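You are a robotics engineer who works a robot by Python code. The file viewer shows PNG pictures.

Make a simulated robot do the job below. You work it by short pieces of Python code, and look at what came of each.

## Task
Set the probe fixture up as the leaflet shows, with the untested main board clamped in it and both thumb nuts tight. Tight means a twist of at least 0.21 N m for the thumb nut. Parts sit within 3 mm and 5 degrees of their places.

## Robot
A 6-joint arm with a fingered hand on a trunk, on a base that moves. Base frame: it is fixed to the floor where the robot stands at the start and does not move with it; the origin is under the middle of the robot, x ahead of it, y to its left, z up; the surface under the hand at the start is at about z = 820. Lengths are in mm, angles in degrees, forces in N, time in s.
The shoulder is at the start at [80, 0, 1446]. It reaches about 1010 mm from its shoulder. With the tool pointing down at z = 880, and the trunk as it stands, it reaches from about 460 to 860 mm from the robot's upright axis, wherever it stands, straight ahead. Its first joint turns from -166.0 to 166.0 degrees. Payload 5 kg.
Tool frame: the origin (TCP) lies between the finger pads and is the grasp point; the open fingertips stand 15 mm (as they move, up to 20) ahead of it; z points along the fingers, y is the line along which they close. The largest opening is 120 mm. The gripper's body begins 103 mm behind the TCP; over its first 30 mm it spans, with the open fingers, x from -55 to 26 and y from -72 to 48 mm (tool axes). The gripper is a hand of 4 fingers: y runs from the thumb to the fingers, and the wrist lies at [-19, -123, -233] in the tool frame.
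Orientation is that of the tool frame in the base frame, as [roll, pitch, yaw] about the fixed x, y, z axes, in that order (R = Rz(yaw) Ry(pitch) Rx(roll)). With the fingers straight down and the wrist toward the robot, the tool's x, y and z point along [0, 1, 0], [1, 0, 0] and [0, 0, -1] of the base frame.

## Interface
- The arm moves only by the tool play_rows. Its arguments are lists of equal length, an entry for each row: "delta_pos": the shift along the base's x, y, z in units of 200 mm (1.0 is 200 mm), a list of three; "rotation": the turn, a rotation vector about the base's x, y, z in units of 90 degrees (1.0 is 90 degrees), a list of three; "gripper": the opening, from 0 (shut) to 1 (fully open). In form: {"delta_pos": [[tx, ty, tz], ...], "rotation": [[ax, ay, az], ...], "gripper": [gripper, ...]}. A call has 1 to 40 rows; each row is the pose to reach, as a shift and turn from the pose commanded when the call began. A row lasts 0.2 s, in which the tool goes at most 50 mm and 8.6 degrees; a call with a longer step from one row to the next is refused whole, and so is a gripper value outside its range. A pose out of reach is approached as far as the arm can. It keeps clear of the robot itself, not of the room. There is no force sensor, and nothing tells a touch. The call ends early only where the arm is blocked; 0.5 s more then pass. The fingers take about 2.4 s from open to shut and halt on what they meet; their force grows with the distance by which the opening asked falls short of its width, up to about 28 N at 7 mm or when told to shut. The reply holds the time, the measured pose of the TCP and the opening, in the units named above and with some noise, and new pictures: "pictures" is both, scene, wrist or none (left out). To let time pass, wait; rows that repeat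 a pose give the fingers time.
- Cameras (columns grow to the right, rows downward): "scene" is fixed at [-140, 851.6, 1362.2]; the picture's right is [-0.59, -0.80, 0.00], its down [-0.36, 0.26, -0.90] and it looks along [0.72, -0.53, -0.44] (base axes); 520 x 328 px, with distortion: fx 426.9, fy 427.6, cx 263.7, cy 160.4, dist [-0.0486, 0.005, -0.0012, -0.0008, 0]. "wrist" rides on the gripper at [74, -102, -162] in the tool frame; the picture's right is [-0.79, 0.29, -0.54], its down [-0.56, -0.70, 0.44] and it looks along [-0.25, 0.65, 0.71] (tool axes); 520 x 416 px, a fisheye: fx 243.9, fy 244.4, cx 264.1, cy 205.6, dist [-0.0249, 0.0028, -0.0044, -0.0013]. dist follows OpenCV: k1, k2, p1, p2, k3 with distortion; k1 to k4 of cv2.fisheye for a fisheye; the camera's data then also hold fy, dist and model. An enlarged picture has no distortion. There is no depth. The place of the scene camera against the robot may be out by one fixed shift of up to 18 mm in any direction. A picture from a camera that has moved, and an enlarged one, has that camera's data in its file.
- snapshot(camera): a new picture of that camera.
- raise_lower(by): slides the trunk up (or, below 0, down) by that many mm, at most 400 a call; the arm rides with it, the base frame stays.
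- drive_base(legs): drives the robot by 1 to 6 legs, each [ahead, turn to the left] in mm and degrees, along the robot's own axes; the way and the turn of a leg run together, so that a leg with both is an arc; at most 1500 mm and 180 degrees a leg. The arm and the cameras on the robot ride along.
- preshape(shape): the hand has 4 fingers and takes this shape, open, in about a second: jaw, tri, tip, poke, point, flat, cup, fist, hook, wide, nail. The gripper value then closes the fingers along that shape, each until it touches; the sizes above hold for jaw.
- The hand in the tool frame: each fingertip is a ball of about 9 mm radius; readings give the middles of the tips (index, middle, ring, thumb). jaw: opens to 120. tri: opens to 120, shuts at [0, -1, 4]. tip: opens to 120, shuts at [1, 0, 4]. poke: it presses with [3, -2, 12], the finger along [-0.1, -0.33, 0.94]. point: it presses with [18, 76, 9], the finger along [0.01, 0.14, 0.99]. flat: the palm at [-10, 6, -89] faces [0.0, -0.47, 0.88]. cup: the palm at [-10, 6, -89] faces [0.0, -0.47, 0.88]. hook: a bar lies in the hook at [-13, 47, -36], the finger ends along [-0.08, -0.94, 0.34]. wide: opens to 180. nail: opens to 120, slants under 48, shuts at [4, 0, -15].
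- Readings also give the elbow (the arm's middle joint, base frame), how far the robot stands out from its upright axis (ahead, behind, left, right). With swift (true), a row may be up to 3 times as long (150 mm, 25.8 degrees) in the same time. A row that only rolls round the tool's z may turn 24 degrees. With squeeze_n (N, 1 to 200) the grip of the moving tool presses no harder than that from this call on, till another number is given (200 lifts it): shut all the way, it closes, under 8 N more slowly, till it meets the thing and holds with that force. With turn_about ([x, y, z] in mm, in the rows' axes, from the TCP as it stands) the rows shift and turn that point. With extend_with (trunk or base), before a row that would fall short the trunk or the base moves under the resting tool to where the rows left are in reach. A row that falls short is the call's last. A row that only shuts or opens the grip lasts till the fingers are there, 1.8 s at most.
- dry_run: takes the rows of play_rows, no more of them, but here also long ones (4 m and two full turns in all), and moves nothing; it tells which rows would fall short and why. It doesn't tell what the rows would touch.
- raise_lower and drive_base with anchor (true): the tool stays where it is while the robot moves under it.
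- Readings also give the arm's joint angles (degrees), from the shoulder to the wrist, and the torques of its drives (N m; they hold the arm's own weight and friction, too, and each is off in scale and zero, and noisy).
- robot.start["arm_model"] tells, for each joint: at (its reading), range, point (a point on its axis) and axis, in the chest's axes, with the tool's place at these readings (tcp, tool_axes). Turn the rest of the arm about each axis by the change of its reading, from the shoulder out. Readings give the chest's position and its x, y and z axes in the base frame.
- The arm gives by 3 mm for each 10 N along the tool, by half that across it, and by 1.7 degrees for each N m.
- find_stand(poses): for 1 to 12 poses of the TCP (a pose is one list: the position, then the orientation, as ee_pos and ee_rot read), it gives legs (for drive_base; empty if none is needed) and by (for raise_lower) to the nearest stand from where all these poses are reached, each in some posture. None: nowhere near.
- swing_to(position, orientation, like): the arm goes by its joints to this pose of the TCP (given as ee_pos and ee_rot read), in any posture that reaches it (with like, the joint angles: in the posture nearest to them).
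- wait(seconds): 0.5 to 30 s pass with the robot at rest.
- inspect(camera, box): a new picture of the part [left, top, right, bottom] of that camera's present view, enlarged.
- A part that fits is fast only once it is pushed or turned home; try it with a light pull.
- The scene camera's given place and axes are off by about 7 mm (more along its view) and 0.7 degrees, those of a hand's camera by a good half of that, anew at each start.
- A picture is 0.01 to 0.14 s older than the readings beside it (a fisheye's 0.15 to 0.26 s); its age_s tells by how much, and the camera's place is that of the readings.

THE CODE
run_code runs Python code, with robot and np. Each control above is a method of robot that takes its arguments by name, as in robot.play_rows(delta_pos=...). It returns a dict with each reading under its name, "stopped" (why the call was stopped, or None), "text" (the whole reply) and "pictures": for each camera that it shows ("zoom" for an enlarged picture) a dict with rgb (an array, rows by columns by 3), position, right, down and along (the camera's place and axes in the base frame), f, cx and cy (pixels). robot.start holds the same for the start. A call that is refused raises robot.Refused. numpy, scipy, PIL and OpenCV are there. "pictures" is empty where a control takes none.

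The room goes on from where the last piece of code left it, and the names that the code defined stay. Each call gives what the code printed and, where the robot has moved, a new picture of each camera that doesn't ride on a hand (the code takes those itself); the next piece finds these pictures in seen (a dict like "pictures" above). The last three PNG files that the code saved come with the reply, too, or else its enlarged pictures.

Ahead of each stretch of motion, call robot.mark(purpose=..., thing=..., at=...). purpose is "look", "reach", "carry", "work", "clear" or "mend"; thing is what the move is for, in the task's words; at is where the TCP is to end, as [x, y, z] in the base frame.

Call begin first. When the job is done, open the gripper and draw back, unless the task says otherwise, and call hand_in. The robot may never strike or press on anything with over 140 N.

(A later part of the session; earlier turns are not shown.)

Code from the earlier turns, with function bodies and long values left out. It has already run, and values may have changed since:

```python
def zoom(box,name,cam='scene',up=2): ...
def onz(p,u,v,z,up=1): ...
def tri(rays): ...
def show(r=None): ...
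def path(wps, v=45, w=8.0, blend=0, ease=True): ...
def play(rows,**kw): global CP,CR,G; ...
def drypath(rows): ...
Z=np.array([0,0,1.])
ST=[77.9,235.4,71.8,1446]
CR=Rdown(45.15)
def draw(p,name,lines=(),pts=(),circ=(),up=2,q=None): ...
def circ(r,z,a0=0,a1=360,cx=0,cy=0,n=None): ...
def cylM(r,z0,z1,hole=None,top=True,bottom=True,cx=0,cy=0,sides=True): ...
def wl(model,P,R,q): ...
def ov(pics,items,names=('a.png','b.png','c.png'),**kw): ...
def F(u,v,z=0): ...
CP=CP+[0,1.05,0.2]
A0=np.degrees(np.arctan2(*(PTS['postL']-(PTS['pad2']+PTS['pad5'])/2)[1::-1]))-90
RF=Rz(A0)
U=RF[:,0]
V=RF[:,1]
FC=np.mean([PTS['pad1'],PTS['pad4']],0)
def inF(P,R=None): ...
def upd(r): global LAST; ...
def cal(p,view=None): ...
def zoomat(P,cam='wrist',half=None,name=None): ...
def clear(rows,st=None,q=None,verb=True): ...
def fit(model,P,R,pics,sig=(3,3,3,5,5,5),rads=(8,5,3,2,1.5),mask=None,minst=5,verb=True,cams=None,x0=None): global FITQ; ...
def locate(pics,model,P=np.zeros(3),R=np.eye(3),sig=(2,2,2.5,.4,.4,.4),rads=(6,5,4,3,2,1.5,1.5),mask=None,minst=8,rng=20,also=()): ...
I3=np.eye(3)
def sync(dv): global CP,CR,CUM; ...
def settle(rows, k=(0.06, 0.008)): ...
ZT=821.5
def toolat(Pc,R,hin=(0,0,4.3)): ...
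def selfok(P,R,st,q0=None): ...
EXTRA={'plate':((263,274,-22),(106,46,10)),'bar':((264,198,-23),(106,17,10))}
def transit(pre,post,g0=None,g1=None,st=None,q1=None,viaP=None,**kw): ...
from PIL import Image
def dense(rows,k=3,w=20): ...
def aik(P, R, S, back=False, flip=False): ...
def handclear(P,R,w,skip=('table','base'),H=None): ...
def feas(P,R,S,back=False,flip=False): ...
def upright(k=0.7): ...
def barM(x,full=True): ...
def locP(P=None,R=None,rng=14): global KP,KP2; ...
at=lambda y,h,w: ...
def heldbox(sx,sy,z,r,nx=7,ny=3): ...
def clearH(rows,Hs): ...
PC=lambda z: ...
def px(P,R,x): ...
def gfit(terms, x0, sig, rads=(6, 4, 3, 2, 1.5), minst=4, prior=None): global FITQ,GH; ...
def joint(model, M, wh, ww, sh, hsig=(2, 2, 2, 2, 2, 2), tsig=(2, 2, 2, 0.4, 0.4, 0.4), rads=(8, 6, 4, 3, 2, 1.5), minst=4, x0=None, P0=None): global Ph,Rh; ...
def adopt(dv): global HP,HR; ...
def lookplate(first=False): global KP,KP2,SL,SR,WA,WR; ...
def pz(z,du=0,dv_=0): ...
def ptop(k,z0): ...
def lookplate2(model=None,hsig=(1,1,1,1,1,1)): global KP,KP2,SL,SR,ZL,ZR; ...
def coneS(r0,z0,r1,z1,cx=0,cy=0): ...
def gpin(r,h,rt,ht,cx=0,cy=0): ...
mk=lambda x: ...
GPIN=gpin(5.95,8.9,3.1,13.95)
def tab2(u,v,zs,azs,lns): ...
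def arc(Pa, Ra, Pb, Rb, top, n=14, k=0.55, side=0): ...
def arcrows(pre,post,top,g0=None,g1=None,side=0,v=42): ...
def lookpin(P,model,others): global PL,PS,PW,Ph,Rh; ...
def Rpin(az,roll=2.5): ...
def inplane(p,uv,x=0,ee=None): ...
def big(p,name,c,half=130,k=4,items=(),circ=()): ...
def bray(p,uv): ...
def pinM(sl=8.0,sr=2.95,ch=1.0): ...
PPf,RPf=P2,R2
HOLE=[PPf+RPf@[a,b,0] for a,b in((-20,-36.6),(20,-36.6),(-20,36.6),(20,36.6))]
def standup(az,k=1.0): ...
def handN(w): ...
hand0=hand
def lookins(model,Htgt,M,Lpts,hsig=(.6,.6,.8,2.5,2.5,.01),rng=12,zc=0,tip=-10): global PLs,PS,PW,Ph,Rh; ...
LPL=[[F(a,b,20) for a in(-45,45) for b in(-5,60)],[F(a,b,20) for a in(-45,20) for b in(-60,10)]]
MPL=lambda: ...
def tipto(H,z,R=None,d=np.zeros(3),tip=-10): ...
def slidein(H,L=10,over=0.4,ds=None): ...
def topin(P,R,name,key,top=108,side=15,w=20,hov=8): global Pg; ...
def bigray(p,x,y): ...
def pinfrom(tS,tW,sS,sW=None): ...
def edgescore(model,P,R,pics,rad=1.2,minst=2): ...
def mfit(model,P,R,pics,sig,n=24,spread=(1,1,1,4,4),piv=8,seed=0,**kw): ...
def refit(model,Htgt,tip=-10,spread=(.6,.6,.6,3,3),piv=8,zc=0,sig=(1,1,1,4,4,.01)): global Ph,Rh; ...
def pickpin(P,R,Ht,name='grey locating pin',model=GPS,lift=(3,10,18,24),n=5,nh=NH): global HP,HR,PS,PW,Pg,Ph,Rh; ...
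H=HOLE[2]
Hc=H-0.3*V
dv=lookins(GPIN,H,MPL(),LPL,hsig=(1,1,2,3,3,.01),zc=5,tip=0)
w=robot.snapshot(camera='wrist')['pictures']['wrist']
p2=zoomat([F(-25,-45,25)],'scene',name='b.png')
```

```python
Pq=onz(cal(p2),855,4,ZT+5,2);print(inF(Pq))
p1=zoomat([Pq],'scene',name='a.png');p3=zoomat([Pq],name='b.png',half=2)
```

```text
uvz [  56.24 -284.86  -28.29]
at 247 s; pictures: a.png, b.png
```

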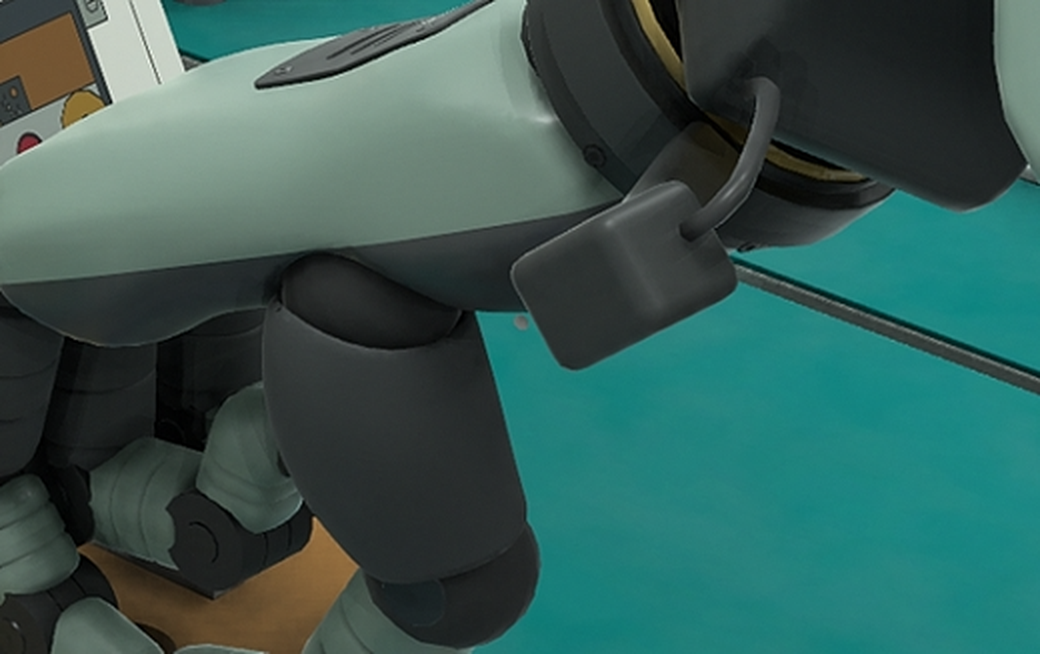

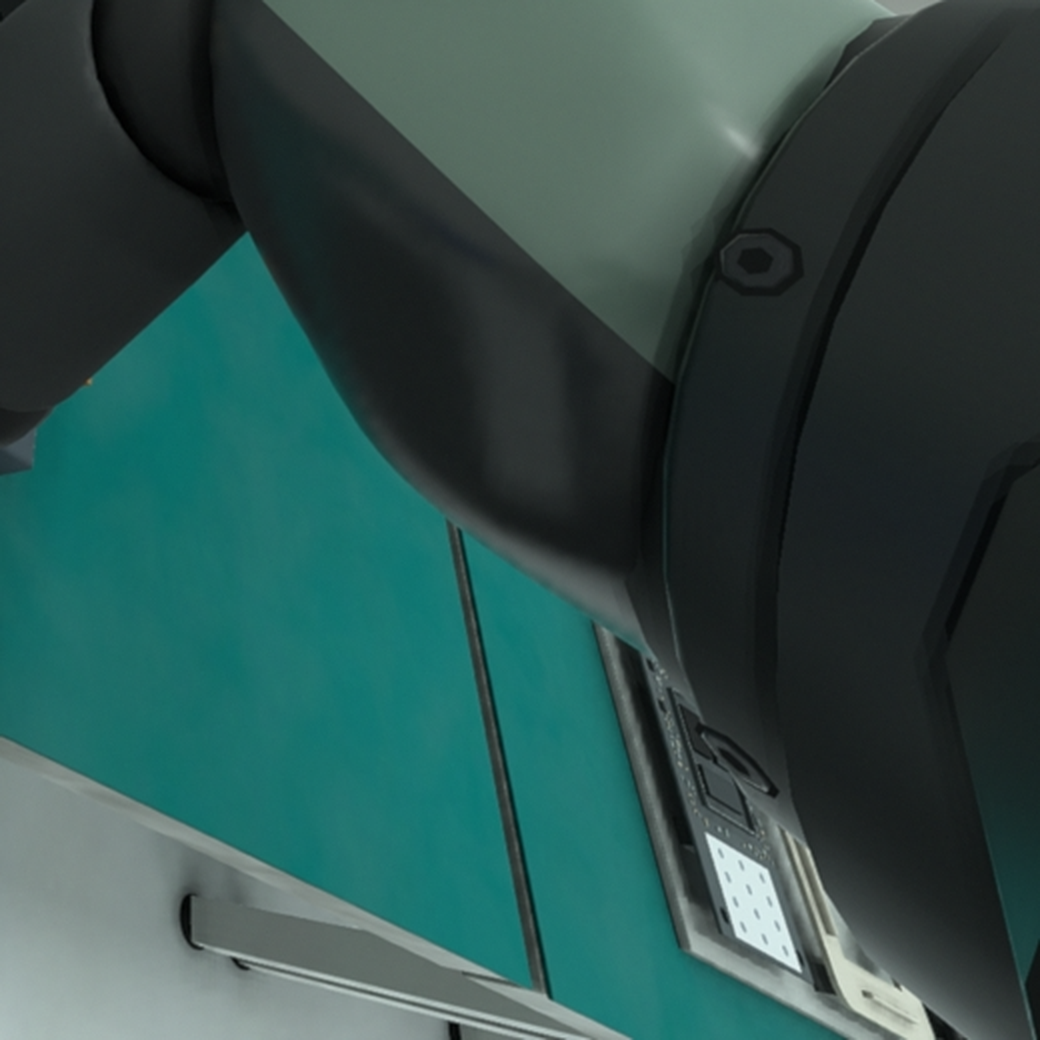

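```python
Rn=Rpin(15,0);Pn=F(-25,45,120)
rows=settle(path([(CP+20*Z,CR,0,12),(CP+55*Z+8*V,CR,0,30),(Pn,Rn,0,40)],blend=0.5));t=drypath(rows);print(len(rows),t);b=clear(dense(rows,w=10))[0]
robot.mark(purpose='mend',thing='grey locating pin',at=[float(x) for x in Pn])
if 'every' in t and b['postL'][0]>12: play(rows)
w=robot.snapshot(camera='wrist')['pictures']['wrist'];Image.fromarray(np.asarray(w['rgb']).astype(np.uint8)).resize((1300,1040),Image.LANCZOS).save('a.png')
p1=zoom([260,160,440,274],'b.png')
```

```text
8 every row is in reach
clear {'postR': (16.6, 0, 48), 'base': (21.2, 0, 15), 'plateF': (1.7, 0, 0), 'stopR': (21.2, 0, 53), 'pinF0': (20.0, 0, 6)} ikerr 0.0001 qend [100. -20.   0. 145.  24. -95. -33.] J6 min -95.0
t 249.1 stop None pos [383.3, 304.7, 975.6] err [-2.67 -2.08  0.81] rerr [ 0.45 -0.04  0.06] w 0.0
  q [101.0, -20.0, 0.0, 145.1, 24.1, -95.4, -33.1] tq [-1.44, 4.19, 0.91, 9.68, 0.94, 0.97, 0.15] chest [77.1, 235.5, 1439.9] tips [[5.4, 5.8, -15.3], [-10.9, -3.5, -67.0], [-33.3, -5.8, -76.7], [3.0, -9.3, -16.7]]
at 249 s; pictures: scene, a.png, b.png
```

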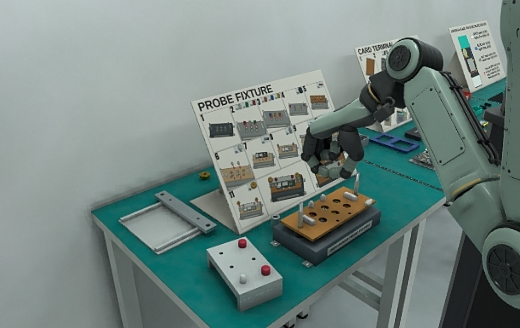

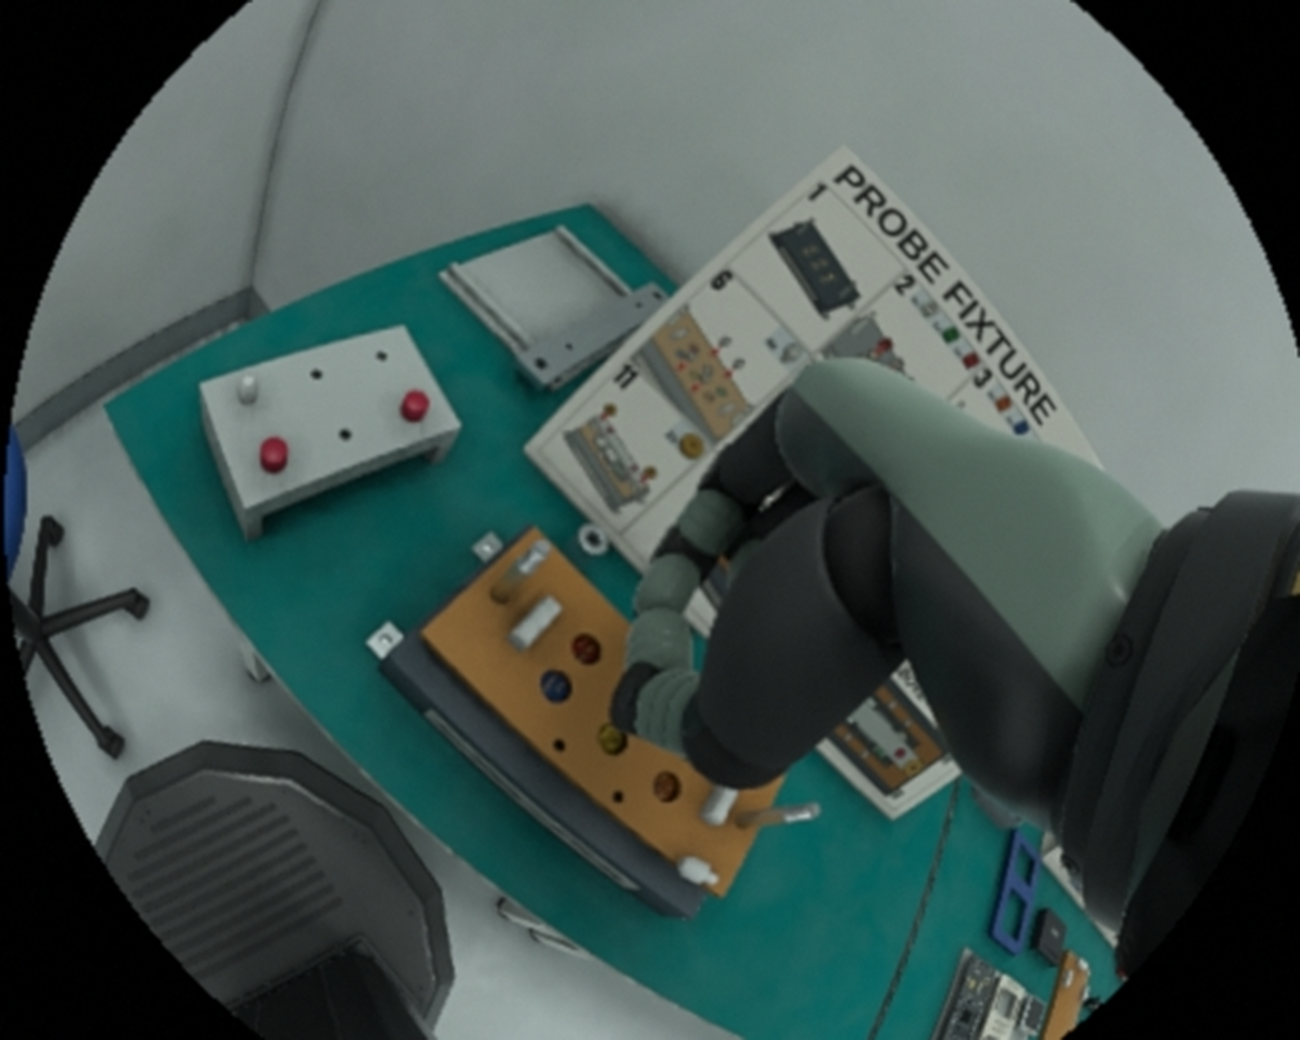

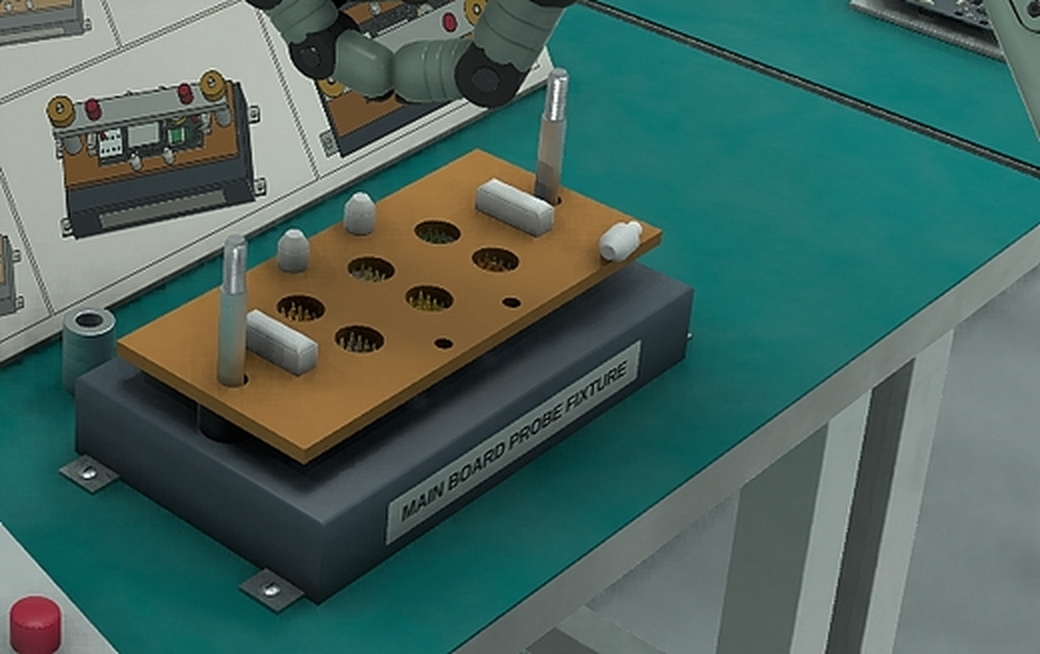

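```python
Pq=onz(cal(p1),620,240,FC[2]+26,2);print(inF(Pq))
PS=zoomat([Pq],'scene');PW=zoomat([Pq]);PLs=[zoomat(L) for L in ([F(-45,100,20),F(-10,40,20)],[F(-45,-100,20),F(-10,-20,20)])]
dv=locate(PLs+[PW],MPL(),rng=14,minst=4,rads=(8,6,4,3,2,1.5,1.5))
it=[(MPL(),np.zeros(3),I3)];big(PS,'a.png',Pq,87,6,it);big(PW,'b.png',Pq,174,3,it)
```

```text
uvz [-43.28 -79.49  26.  ]
tool true-cmd [-0.62 -1.52  1.19  0.11 -0.14 -0.13] sd [0.18 0.13 0.17 0.07 0.11 0.03] n [346, 392, 304] inl 1.00
at 249 s; pictures: a.png, b.png
```

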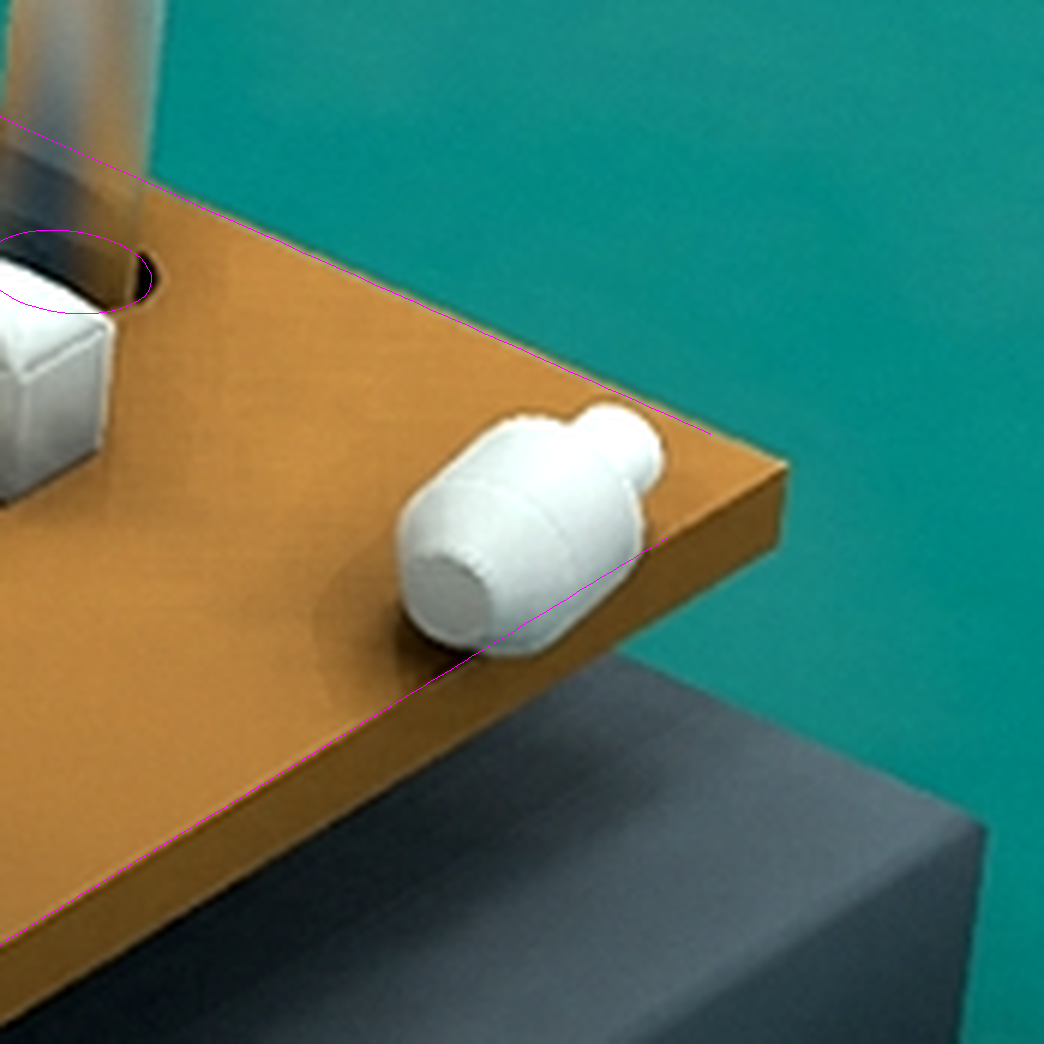

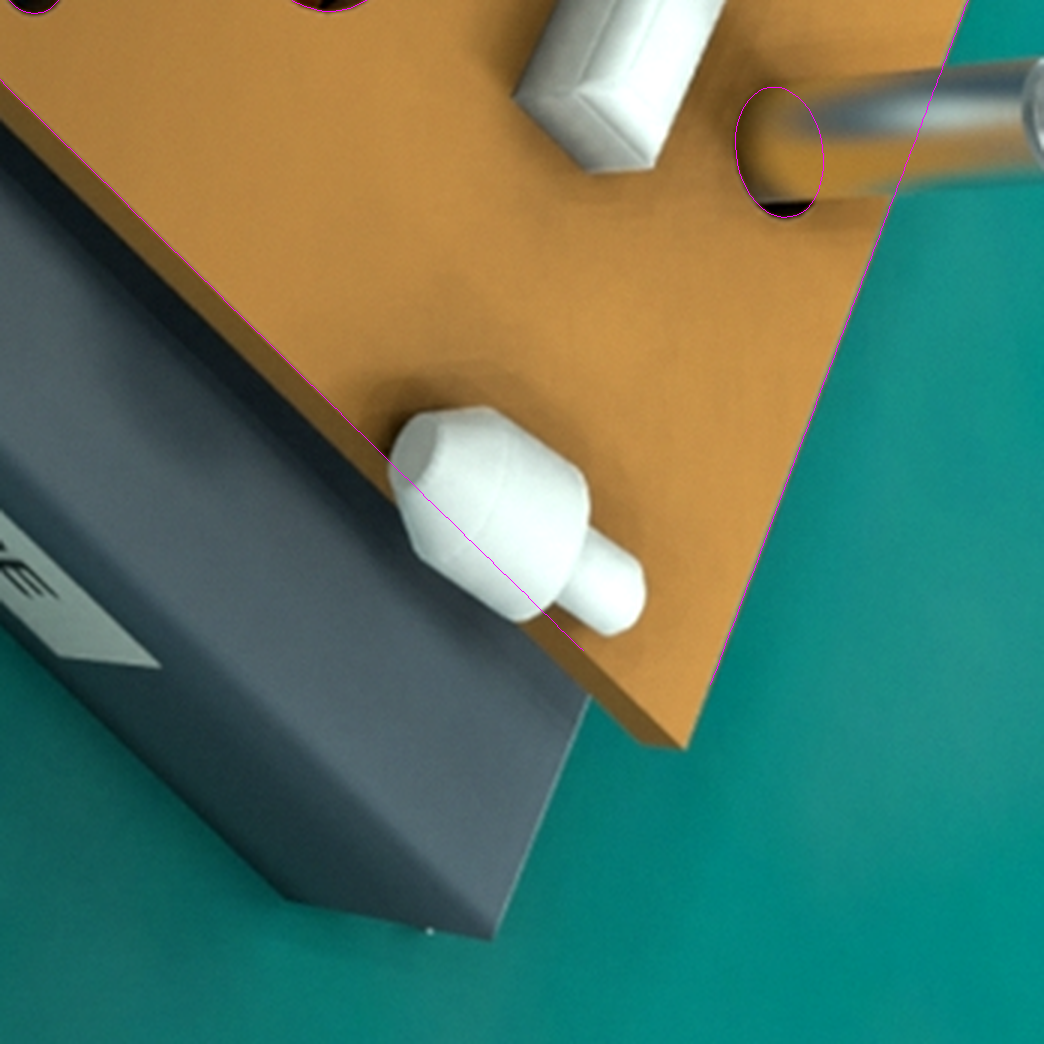

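```python
sync(dv)
def pinFull(sl=10,sr=2.95):
    hd=cylM(6,0.3,9,top=False,bottom=False);cn=coneS(6,9,3.1,14);sh=cylM(sr,-sl+1,-1,top=False,bottom=False)
    def m(cam):
        a=np.degrees(np.arctan2(cam[1],cam[0]));return hd(cam)+cn(cam)+sh(cam)+[circ(3.1,14),circ(6,0.2,a-85,a+85),circ(2.5,-sl+0.3,a-80,a+80)]
    return m
PF=pinFull()
T,e=tri([bigray(PS,448,595),bigray(PW,416,452)]);print('top',inF(T),e)
def lying(Pb,ang):
    a=np.cos(np.radians(ang))*U+np.sin(np.radians(ang))*V;return Pb,np.array([np.cross(Z,a),Z,a]).T
best=[]
for ang in (92,96,100,104,108):
    a=lying(T,ang)[1][:,2];Pb,Rb=lying(np.r_[(T-14*a)[:2],FC[2]+26.1],ang)
    P2,R2=fit(PF,Pb,Rb,[PS,PW],sig=(1,1,.4,1.5,1.5,5),minst=3,rads=(6,4,3,2,1.5),verb=False);best.append((edgescore(PF,P2,R2,[PS,PW]),P2,R2));print(round(best[-1][0]),inF(P2),(RF.T@R2[:,2]).round(3))
_,PLy,RLy=max(best,key=lambda b:b[0])
it=[(PF,PLy,RLy),(MPL(),np.zeros(3),I3)];big(PS,'a.png',Pq,87,6,it);big(PW,'b.png',Pq,174,3,it)
print({k:v for k,v in EXTRA.items() if k in('plateF','stopR','stopL')},inF(PPf,RPf))
```

```text
top uvz [-45.77 -67.52  27.  ] [0.18888142383109097, 0.18888142383114445]
1070 uvz [-43.52 -81.57  26.28] [-0.14  0.99 -0.  ]
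1057 uvz [-43.49 -81.57  26.24] [-0.14  0.99  0.  ]
1034 uvz [-43.46 -81.57  26.19] [-0.15  0.99  0.01]
1025 uvz [-43.42 -81.58  26.15] [-0.15  0.99  0.01]
1021 uvz [-43.4  -81.57  26.14] [-0.15  0.99  0.01]
{'plateF': ((0, 0, 10), (45, 105, 10)), 'stopL': ((0, 68, 25), (15, 4.5, 6)), 'stopR': ((0, -68, 25), (15, 4.5, 6))} uvz [ 0.18 -0.82 20.1 ] rot [-0.02 -0.03 89.86]
at 249 s; pictures: a.png, b.png
```

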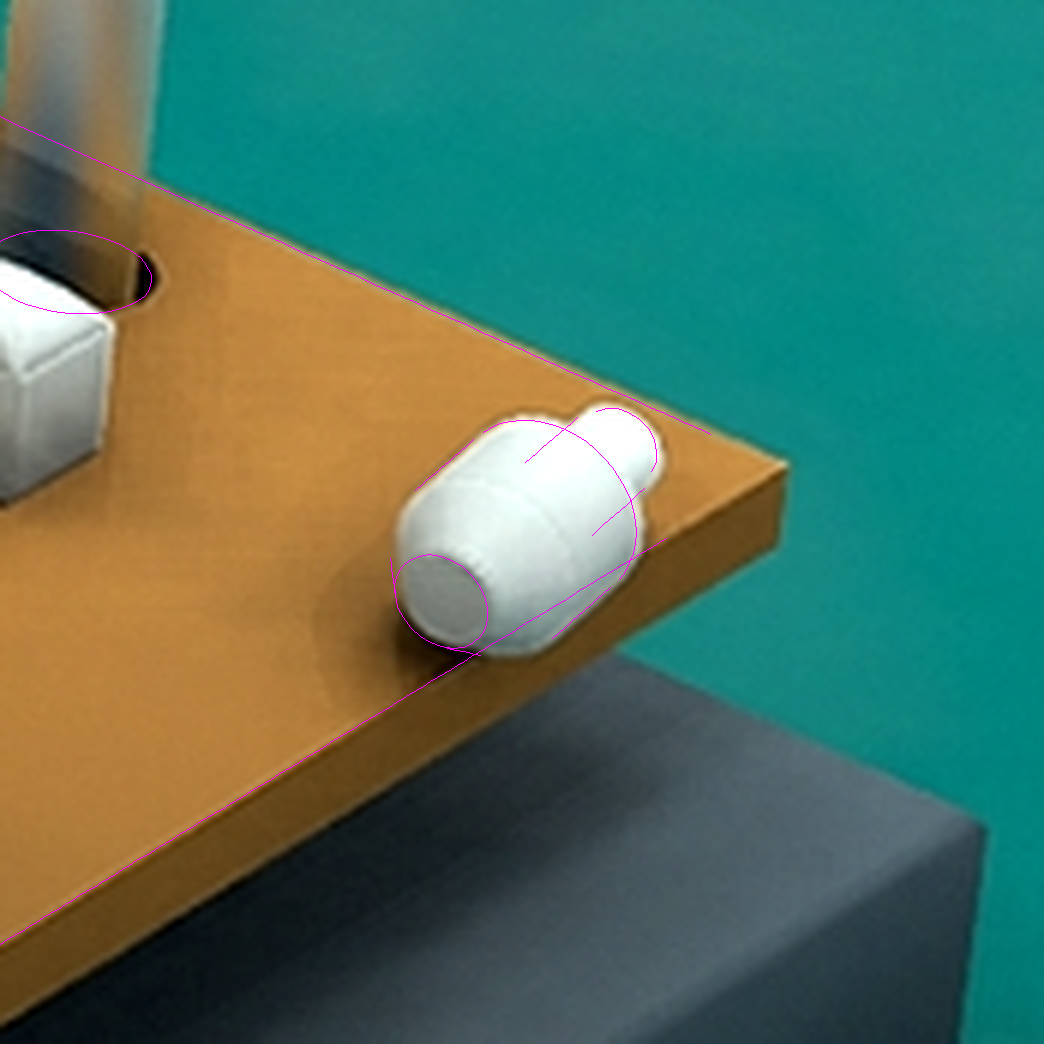

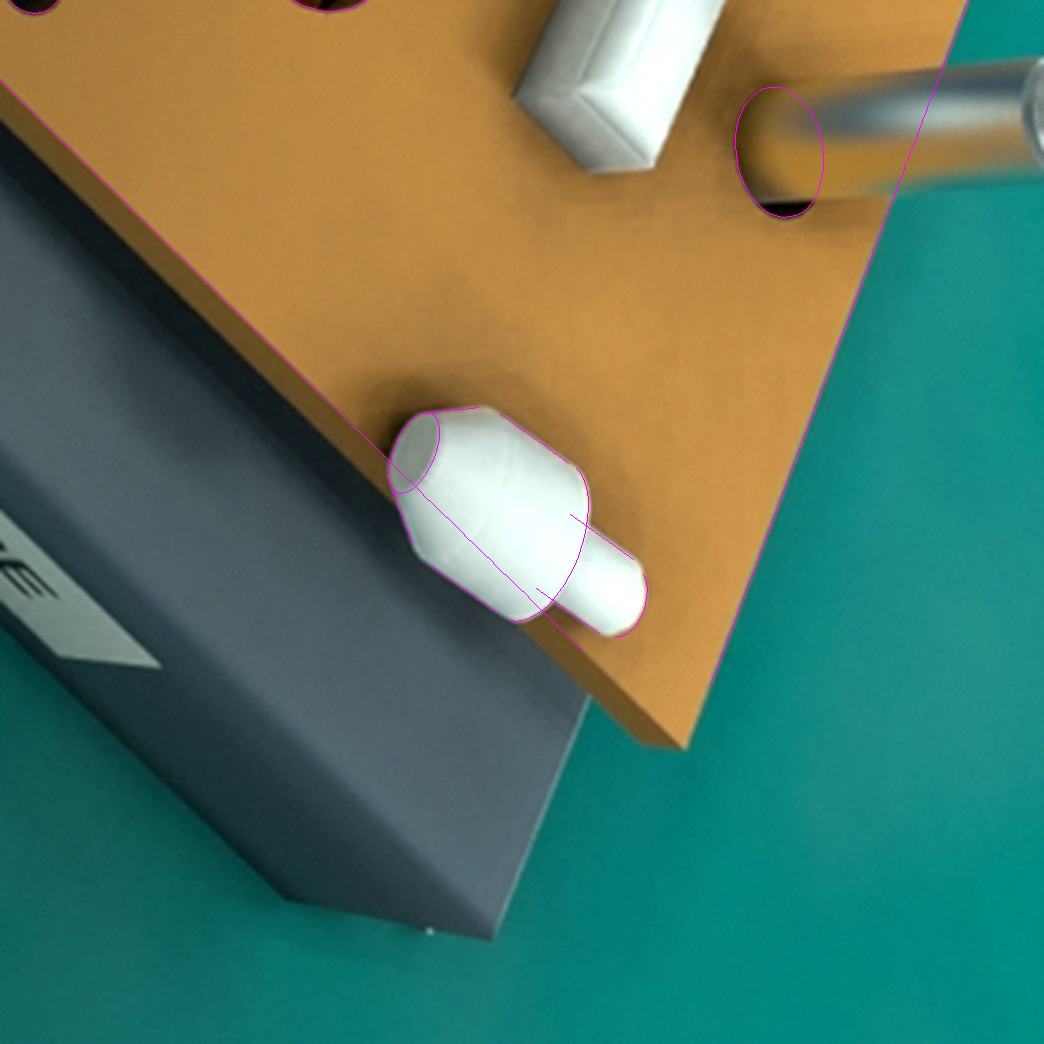

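```python
aL=RLy[:,2].copy();aL[2]=0;aL/=np.linalg.norm(aL);sL=-aL;nL=np.cross(aL,Z);print(RF.T@nL);CL=np.r_[(PLy+4.5*aL)[:2],FC[2]+26.15]
TIN=np.array([1,0.2,4.3])
def Rlie(th,ro):
    t,r=np.radians([th,ro]);y=nL*np.cos(r)+Z*np.sin(r);w=-Z*np.cos(r)+nL*np.sin(r);z=w*np.cos(t)+sL*np.sin(t);return np.array([np.cross(y,z),y,z]).T
def Rins(th,az):
    t=np.radians(th);a=np.radians(A0+az);y=np.array([np.cos(a),np.sin(a),0]);x0=np.cross(y,-Z);z=-Z*np.sin(t)+x0*np.cos(t);return np.array([np.cross(y,z),y,z]).T
hand=hand0
for ro in(20,25):
  for th in (30,40,45,50,55,60,70):
    R=Rlie(th,ro);P=toolat(CL,R,TIN);print(ro,th,feas(P,R,[ST]).round(),aik(P,R,[ST])[0].round()[0],{k:v for k,v in handclear(P,R,22,skip=()).items() if v<20})
for hi in (2,3):
 for th in (45,60):
  print('hole',hi,'th',th,(Rins(th,0).T@-Z).round(2),(Rlie(th,20).T@sL).round(2))
  for az in range(-120,61,15):
    R=Rins(th,az);P=toolat(HOLE[hi]+10.5*Z,R,TIN);print('  ',az,feas(P,R,[ST]).round(),aik(P,R,[ST])[0].round()[0],{k:v for k,v in handclear(P,R,20,skip=()).items() if v<14})
```

```text
[0.99 0.14 0.  ]
20 30 [-5.] [125. -39.   0. 126.  50. -38. -90.] {'postR': 17.1, 'base': 10.2, 'plateF': 4.2, 'stopR': 2.3}
20 40 [12.] [108. -42.   0. 123.  32. -15. -75.] {'postR': 17.2, 'base': 10.3, 'plateF': 4.4, 'stopR': 2.0}
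20 45 [22.] [ 97. -42.   0. 121. -33.  -9. -11.] {'postR': 17.3, 'base': 10.4, 'plateF': 4.5, 'stopR': 1.8}
20 50 [22.] [ 86. -42.   0. 119. -79. -19.  36.] {'postR': 17.3, 'base': 10.4, 'plateF': 4.5, 'stopR': 1.6}
20 55 [23.] [ 75. -41.   0. 116. -90. -32.  46.] {'postR': 17.4, 'base': 10.4, 'plateF': 4.6, 'stopR': 1.3}
20 60 [25.] [ 66. -39.   0. 113. -94. -44.  49.] {'postR': 17.5, 'base': 10.5, 'table': 17.2, 'plateF': 4.6, 'stopR': 0.8}
20 70 [-50.] [ 54. -36.   0. 105. -98. -61.  50.] {'postR': 17.6, 'base': 10.5, 'table': -14.9, 'plateF': 4.7, 'stopR': -0.5}
25 30 [-50.] [ 131.  -39.    0.  123.   64.  -41. -103.] {'postR': 17.7, 'base': 8.5, 'plateF': 5.8, 'stopR': 3.4}
25 40 [6.] [ 114.  -42.    0.  120.   68.  -16. -109.] {'postR': 17.8, 'base': 8.6, 'plateF': 6.0, 'stopR': 3.5}
25 45 [18.] [102. -43.   0. 118.  -0.  -1. -41.] {'postR': 17.8, 'base': 8.6, 'plateF': 6.0, 'stopR': 3.5}
25 50 [22.] [  89.  -42.    0.  116. -103.  -16.   62.] {'postR': 17.9, 'base': 8.7, 'plateF': 6.1, 'stopR': 3.4}
25 55 [23.] [  76.  -41.    0.  113. -102.  -32.   61.] {'postR': 17.9, 'base': 8.7, 'plateF': 6.2, 'stopR': 3.1}
25 60 [24.] [  66.  -40.    0.  110. -101.  -45.   60.] {'postR': 18.0, 'base': 8.7, 'table': 7.3, 'plateF': 6.2, 'stopR': 2.8}
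25 70 [-50.] [  54.  -35.    0.  103. -102.  -64.   57.] {'postR': 18.1, 'base': 8.8, 'table': -23.7, 'plateF': 6.3, 'stopR': 1.6}
hole 2 th 45 [-0.71  0.    0.71] [-0.71 -0.    0.71]
   -120 [-50.] [  47.  -25.    0.  118.  -55. -104.  154.] {'plateF': 0.1}
   -105 [-50.] [ 49. -33.   0. 123. -56. -87. 147.] {'plateF': 0.1}
   -90 [21.] [ 62. -41.   0. 126. -53. -61. 134.] {'plateF': 0.1}
   -75 [20.] [ 97. -44.   0. 126. -15. -28.  77.] {'plateF': 0.1}
   -60 [-50.] [129. -40.   0. 125.  45. -47.   0.] {'plateF': 0.3, 'stopR': 13.2}
   -45 [-50.] [140. -32.   0. 122.  53. -69. -16.] {'plateF': 0.7, 'stopR': 10.5}
   -30 [-50.] [142. -23.   0. 118.  55. -85. -22.] {'postR': 9.0, 'plateF': 0.7, 'stopR': 12.2}
   -15 [-50.] [139. -15.   0. 112.  56. -97. -28.] {'postR': -3.8, 'plateF': 0.7, 'stopR': 10.2}
   0 [-50.] [ 135.   -8.    0.  105.   56. -106.  -33.] {'postR': -12.3, 'plateF': 0.7, 'stopR': 3.4}
   15 [-50.] [ 130.   -1.    0.   98.   55. -114.  -39.] {'postR': 1.5, 'plateF': 0.7, 'stopR': -0.6}
   30 [-50.] [ 125.    5.    0.   91.   53. -121.  -46.] {'postR': -7.8, 'plateF': 0.7, 'stopR': -2.0, 'pinF0': 13.9}
   45 [-50.] [ 119.   10.    0.   85.   50. -128.  -54.] {'postR': 3.5, 'plateF': 0.7, 'stopR': -1.6, 'pinF0': 1.3}
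   60 [-50.] [ 113.   15.    0.   79.   44. -133.  -64.] {'postR': -8.6, 'plateF': 0.1, 'stopR': 7.5, 'pinF0': -3.2}
hole 2 th 60 [-0.5   0.    0.87] [-0.5  -0.    0.87]
   -120 [2.] [  56.  -20.    0.  123.  -48. -109.  135.] {'plateF': 0.3}
   -105 [20.] [ 58. -28.   0. 127. -46. -95. 125.] {'plateF': 0.3}
   -90 [17.] [ 66. -34.   0. 130. -42. -76. 111.] {'plateF': 0.3}
   -75 [15.] [ 83. -39.   0. 132. -28. -55.  84.] {'plateF': 0.3}
   -60 [13.] [107. -38.   0. 132.   6. -48.  35.] {'plateF': 0.5, 'stopR': 13.5}
   -45 [-3.] [123. -34.   0. 130.  31. -61.  -1.] {'plateF': 0.9, 'stopR': 13.4}
   -30 [-50.] [131. -27.   0. 127.  40. -76. -18.] {'postR': 9.8, 'plateF': 0.9}
   -15 [-50.] [132. -20.   0. 122.  45. -89. -28.] {'postR': -4.5, 'plateF': 0.9}
   0 [-50.] [ 131.  -13.    0.  117.   47. -100.  -36.] {'postR': -12.7, 'plateF': 0.9}
   15 [-50.] [ 128.   -7.    0.  111.   48. -109.  -44.] {'postR': 6.2, 'plateF': 0.9, 'stopR': 13.5}
   30 [-4.] [ 124.   -1.    0.  105.   48. -116.  -52.] {'postR': 1.5, 'plateF': 0.9, 'stopR': 13.3}
   45 [-50.] [ 119.    4.    0.  100.   46. -123.  -60.] {'postR': 9.9, 'plateF': 0.9}
   60 [-50.] [ 114.    8.    0.   94.   43. -129.  -69.] {'postR': 11.8, 'plateF': 0.3, 'pinF0': 12.7}
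hole 3 th 45 [-0.71  0.    0.71] [-0.71 -0.    0.71]
   -120 [-5.] [  38.  -22.    0.  116.  -55. -112.  158.] {'plateF': 0.1}
   -105 [-50.] [ 37. -30.   0. 121. -55. -98. 153.] {'plateF': 0.1}
   -90 [-50.] [ 42. -38.   0. 125. -56. -79. 145.] {'plateF': 0.1}
   -75 [19.] [ 67. -45.   0. 127. -48. -44. 122.] {'plateF': 0.1}
   -60 [8.] [112. -44.   0. 126.  33. -33.  18.] {'plateF': 0.2}
   -45 [-50.] [133. -37.   0. 124.  52. -61. -13.] {'plateF': 0.7}
   -30 [-50.] [137. -29.   0. 121.  54. -80. -21.] {'plateF': 0.7, 'stopR': 10.2}
   -15 [-50.] [135. -20.   0. 116.  56. -92. -26.] {'postR': 8.7, 'plateF': 0.7, 'stopR': 4.2}
   0 [-50.] [ 132.  -13.    0.  110.   56. -103.  -31.] {'postR': -11.0, 'plateF': 0.7, 'stopR': 10.7}
   15 [-50.] [ 127.   -6.    0.  103.   56. -111.  -37.] {'postR': -9.9, 'plateF': 0.7, 'pinF0': 2.6}
   30 [-4.] [ 121.    1.    0.   96.   55. -119.  -43.] {'postR': -0.3, 'plateF': 0.7, 'pinF0': -2.6}
   45 [-50.] [ 115.    6.    0.   90.   52. -125.  -50.] {'postR': 13.7, 'plateF': 0.7, 'pinF0': 0.7, 'pinF1': 1.4}
   60 [-50.] [ 109.   11.    0.   84.   47. -131.  -59.] {'plateF': 0.1, 'pinF0': 4.9, 'pinF1': -3.1}
hole 3 th 60 [-0.5   0.    0.87] [-0.5  -0.    0.87]
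   -120 [-0.] [  47.  -18.    0.  121.  -47. -115.  140.] {'plateF': 0.3}
   -105 [-50.] [  47.  -25.    0.  126.  -47. -103.  132.] {'plateF': 0.3}
   -90 [-50.] [ 51. -33.   0. 130. -45. -87. 121.] {'plateF': 0.3}
   -75 [15.] [ 64. -39.   0. 132. -38. -66. 103.] {'plateF': 0.3}
   -60 [14.] [ 88. -41.   0. 133. -13. -47.  61.] {'plateF': 0.5}
   -45 [9.] [111. -38.   0. 132.  23. -53.  11.] {'plateF': 0.9}
   -30 [-3.] [123. -32.   0. 129.  38. -69. -13.] {'plateF': 0.9}
   -15 [-50.] [126. -25.   0. 125.  43. -84. -25.] {'plateF': 0.9}
   0 [-50.] [126. -18.   0. 121.  46. -96. -34.] {'postR': 13.2, 'plateF': 0.9}
   15 [-3.] [ 123.  -11.    0.  115.   48. -105.  -41.] {'plateF': 0.9}
   30 [1.] [ 119.   -5.    0.  110.   48. -113.  -48.] {'plateF': 0.9}
   45 [-50.] [ 115.    0.    0.  104.   47. -121.  -56.] {'plateF': 0.9}
   60 [-50.] [ 109.    5.    0.   99.   45. -127.  -65.] {'plateF': 0.3, 'pinF1': 12.8}
at 249 s; pictures: none, as the robot has not moved
```

```python
def bodyS(P,R,w,st=None,q=None):
    st=st or ST;Q,ok,el,sh,Wr=aik(P,R,[st]);el=el[0];sh=sh[0];H=hand(w);S_=np.c_[H[:,:3]@R.T+P,H[:,3]]
    A=[np.r_[el*(1-t)+Wr*t,70*(1-t)+45*t] for t in np.linspace(0,1,14)]+[np.r_[el*(1-t)+sh*t,72] for t in np.linspace(0,1,8)]
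    return np.vstack([S_,A])
SCP=cal(PS)['position']
def seen_(T,C,S_):
    d=C-T;L=np.linalg.norm(d);d/=L;t=np.clip((S_[:,:3]-T)@d,0,L-40);return float((np.linalg.norm(S_[:,:3]-T-t[:,None]*d,axis=1)-S_[:,3]).min())
for ro,th in((20,45),(20,50),(20,55),(25,55)):
    R=Rlie(th,ro);P=toolat(CL,R,TIN);S_=bodyS(P,R,20);print(ro,th,selfok(P,R,ST),'scene',round(seen_(CL,SCP,S_)))
for th in (50,55):
 for hi,azs in ((2,(-100,-90,-80,-70,-65)),(3,(-75,-65,-55,-50))):
  for az in azs:
    R=Rins(th,az);P=toolat(HOLE[hi]+16*Z,R,TIN);S_=bodyS(P,R,11);print(th,hi,az,selfok(P-6*Z,R,ST),'scene',round(seen_(HOLE[hi],SCP,S_)),'wrist',round(seen_(HOLE[hi],P+R@[74,-102,-162],S_[:30]),1))
```

```text
20 45 ok [ 98. -42.   0. 121. -32.  -9. -11.] scene -4
20 50 ok [ 86. -42.   0. 119. -79. -19.  36.] scene -15
20 55 ok [ 75. -41.   0. 116. -90. -32.  46.] scene -11
25 55 ok [  76.  -41.    0.  113. -102.  -32.   61.] scene -8
50 2 -100 row 34: the arm would meet the robot's body; short by 34.0 mm and 1.0 degre[ 55. -34.   0. 126. -52. -82. 136.] scene 1 wrist -5.6
50 2 -90 ok [ 64. -39.   0. 128. -49. -66. 126.] scene -1 wrist -5.6
50 2 -80 ok [ 81. -42.   0. 128. -37. -45. 104.] scene -3 wrist -5.6
50 2 -70 ok [103. -42.   0. 129.  -0. -34.  55.] scene -4 wrist -5.6
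50 2 -65 ok [114. -41.   0. 128.  20. -37.  29.] scene -4 wrist -5.6
50 3 -75 ok [ 66. -43.   0. 129. -44. -51. 115.] scene -3 wrist -5.6
50 3 -65 ok [ 91. -44.   0. 129. -11. -33.  69.] scene -5 wrist -5.6
50 3 -55 ok [113. -42.   0. 128.  30. -41.  15.] scene -5 wrist -5.6
50 3 -50 ok [121. -40.   0. 128.  39. -49.   1.] scene -5 wrist -5.6
55 2 -100 row 34: the arm would meet the robot's body; short by 11.0 mm and 0.0 degre[ 57. -32.   0. 127. -48. -85. 129.] scene 2 wrist -5.3
55 2 -90 ok [ 65. -37.   0. 129. -45. -71. 118.] scene 0 wrist -5.3
55 2 -80 ok [ 78. -40.   0. 130. -36. -54. 100.] scene -2 wrist -5.3
55 2 -70 ok [ 97. -41.   0. 131. -11. -41.  64.] scene -4 wrist -5.3
55 2 -65 ok [106. -40.   0. 130.   5. -41.  43.] scene -4 wrist -5.3
55 3 -75 ok [ 65. -41.   0. 131. -40. -59. 108.] scene -3 wrist -5.3
55 3 -65 ok [ 84. -43.   0. 131. -20. -42.  76.] scene -5 wrist -5.3
55 3 -55 ok [105. -42.   0. 131.  15. -42.  30.] scene -5 wrist -5.3
55 3 -50 ok [113. -40.   0. 130.  27. -47.  13.] scene -4 wrist -5.3
at 249 s; pictures: scene
```

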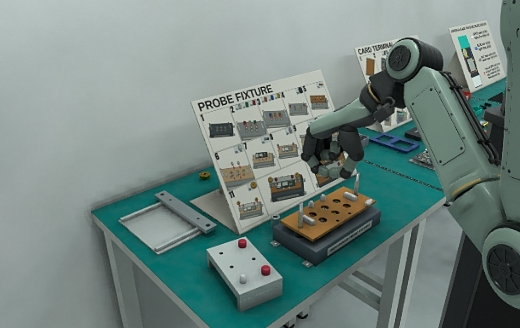

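```python
robot.mark(purpose='mend',thing='grey locating pin',at=[float(x) for x in CL])
r=robot.preshape(shape='tip');upd(r);G=1.0;show()
TH,RO=52,23;R=Rlie(TH,RO);Pg=toolat(CL+0.9*R[:,1],R,TIN);wdn=np.cross(R[:,1],sL);wdn*=-np.sign(wdn[2]);print(wdn)
EXTRA['pinL']=(tuple(RF.T@(CL-FC)),(7,14,6))
up_=-(0.75*wdn+0.35*R[:,2]);up_/=np.linalg.norm(up_)
rows=settle(transit([],[(Pg+42*up_,R,20/120,30),(Pg+17*up_,R,20/120,14)],g0=1.0,g1=20/120,w=60,margin=22))
print(len(rows),drypath(rows+[(Pg,R,0)]));b=clear(dense(rows,w=20))[0];print(handclear(Pg,R,20,skip=()))
```

```text
t 250.0 stop None pos [383.2, 304.7, 975.3] err [-2.15 -0.56 -0.68] rerr [0.33 0.1  0.19] w 111.1
  q [101.0, -20.0, 0.0, 145.1, 24.2, -95.4, -33.1] tq [-1.74, 4.53, 0.69, 10.38, 0.84, 0.8, 0.17] chest [77.2, 235.5, 1439.9] tips [[0.7, 61.9, 4.8], [-12.2, -5.0, -56.8], [-33.4, -7.6, -66.6], [1.3, -65.5, 3.7]]
[ 0.38  0.09 -0.92]
plan cost 96.9 lim 1.6 len 137.0 {}
19 every row is in reach
clear {'postR': (25.6, 55, 0), 'base': (25.9, 56, 15), 'plateF': (17.5, 55, 15), 'stopR': (17.0, 56, 0), 'pinL': (7.2, 53, 15)} ikerr 0.0001 qend [ 80. -44.   0. 119. -91. -25.  49.] J6 min -94.0
{'leaf': 151.2, 'wall': 456.3, 'leafsup': 184.4, 'postL': 77.2, 'postR': 17.7, 'base': 9.9, 'rack': 143.7, 'table': 36.3, 'leaf2': 572.6, 'bar': 271.5, 'sleeve1': 142.1, 'stand': 287.2, 'plateF': 5.5, 'stopL': 74.0, 'stopR': 2.6, 'pin2': 201.9, 'pin4': 206.7, 'pin5': 163.9, 'pinF0': 49.4, 'pinF1': 66.1, 'pinL': 0.0}
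at 252 s; pictures: scene
```

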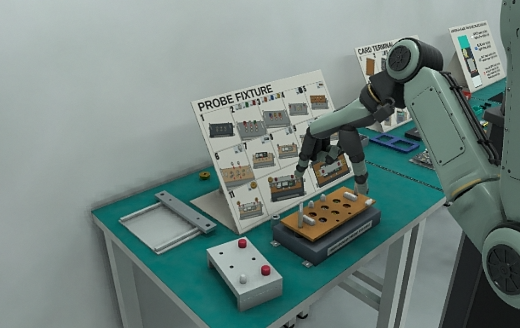

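```python
play(rows)
w=robot.snapshot(camera='wrist')['pictures']['wrist'];draw(w,'c.png',lines=wl(MPL(),np.zeros(3),I3,cal(w)),up=2)
PW=zoomat([CL+8*up_]);PS=zoomat([CL+8*up_],'scene')
it=[(PF,PLy,RLy),(MPL(),np.zeros(3),I3)];ov([PS,PW],it)
```

```text
t 258.6 stop None pos [369.3, 189.9, 897.2] err [-1.4   1.02 -2.22] rerr [-0.03  0.35  0.28] w 18.7
  q [80.1, -43.6, 0.0, 119.2, -90.4, -25.2, 48.5] tq [-1.41, -3.34, 0.58, 11.42, -0.62, -0.27, 0.19] chest [77.1, 235.6, 1439.9] tips [[2.3, 20.0, 4.4], [-10.8, -3.0, -55.9], [-33.8, -7.6, -65.2], [0.1, -21.2, 4.5]]
at 259 s; pictures: scene, c.png, a.png, b.png
```

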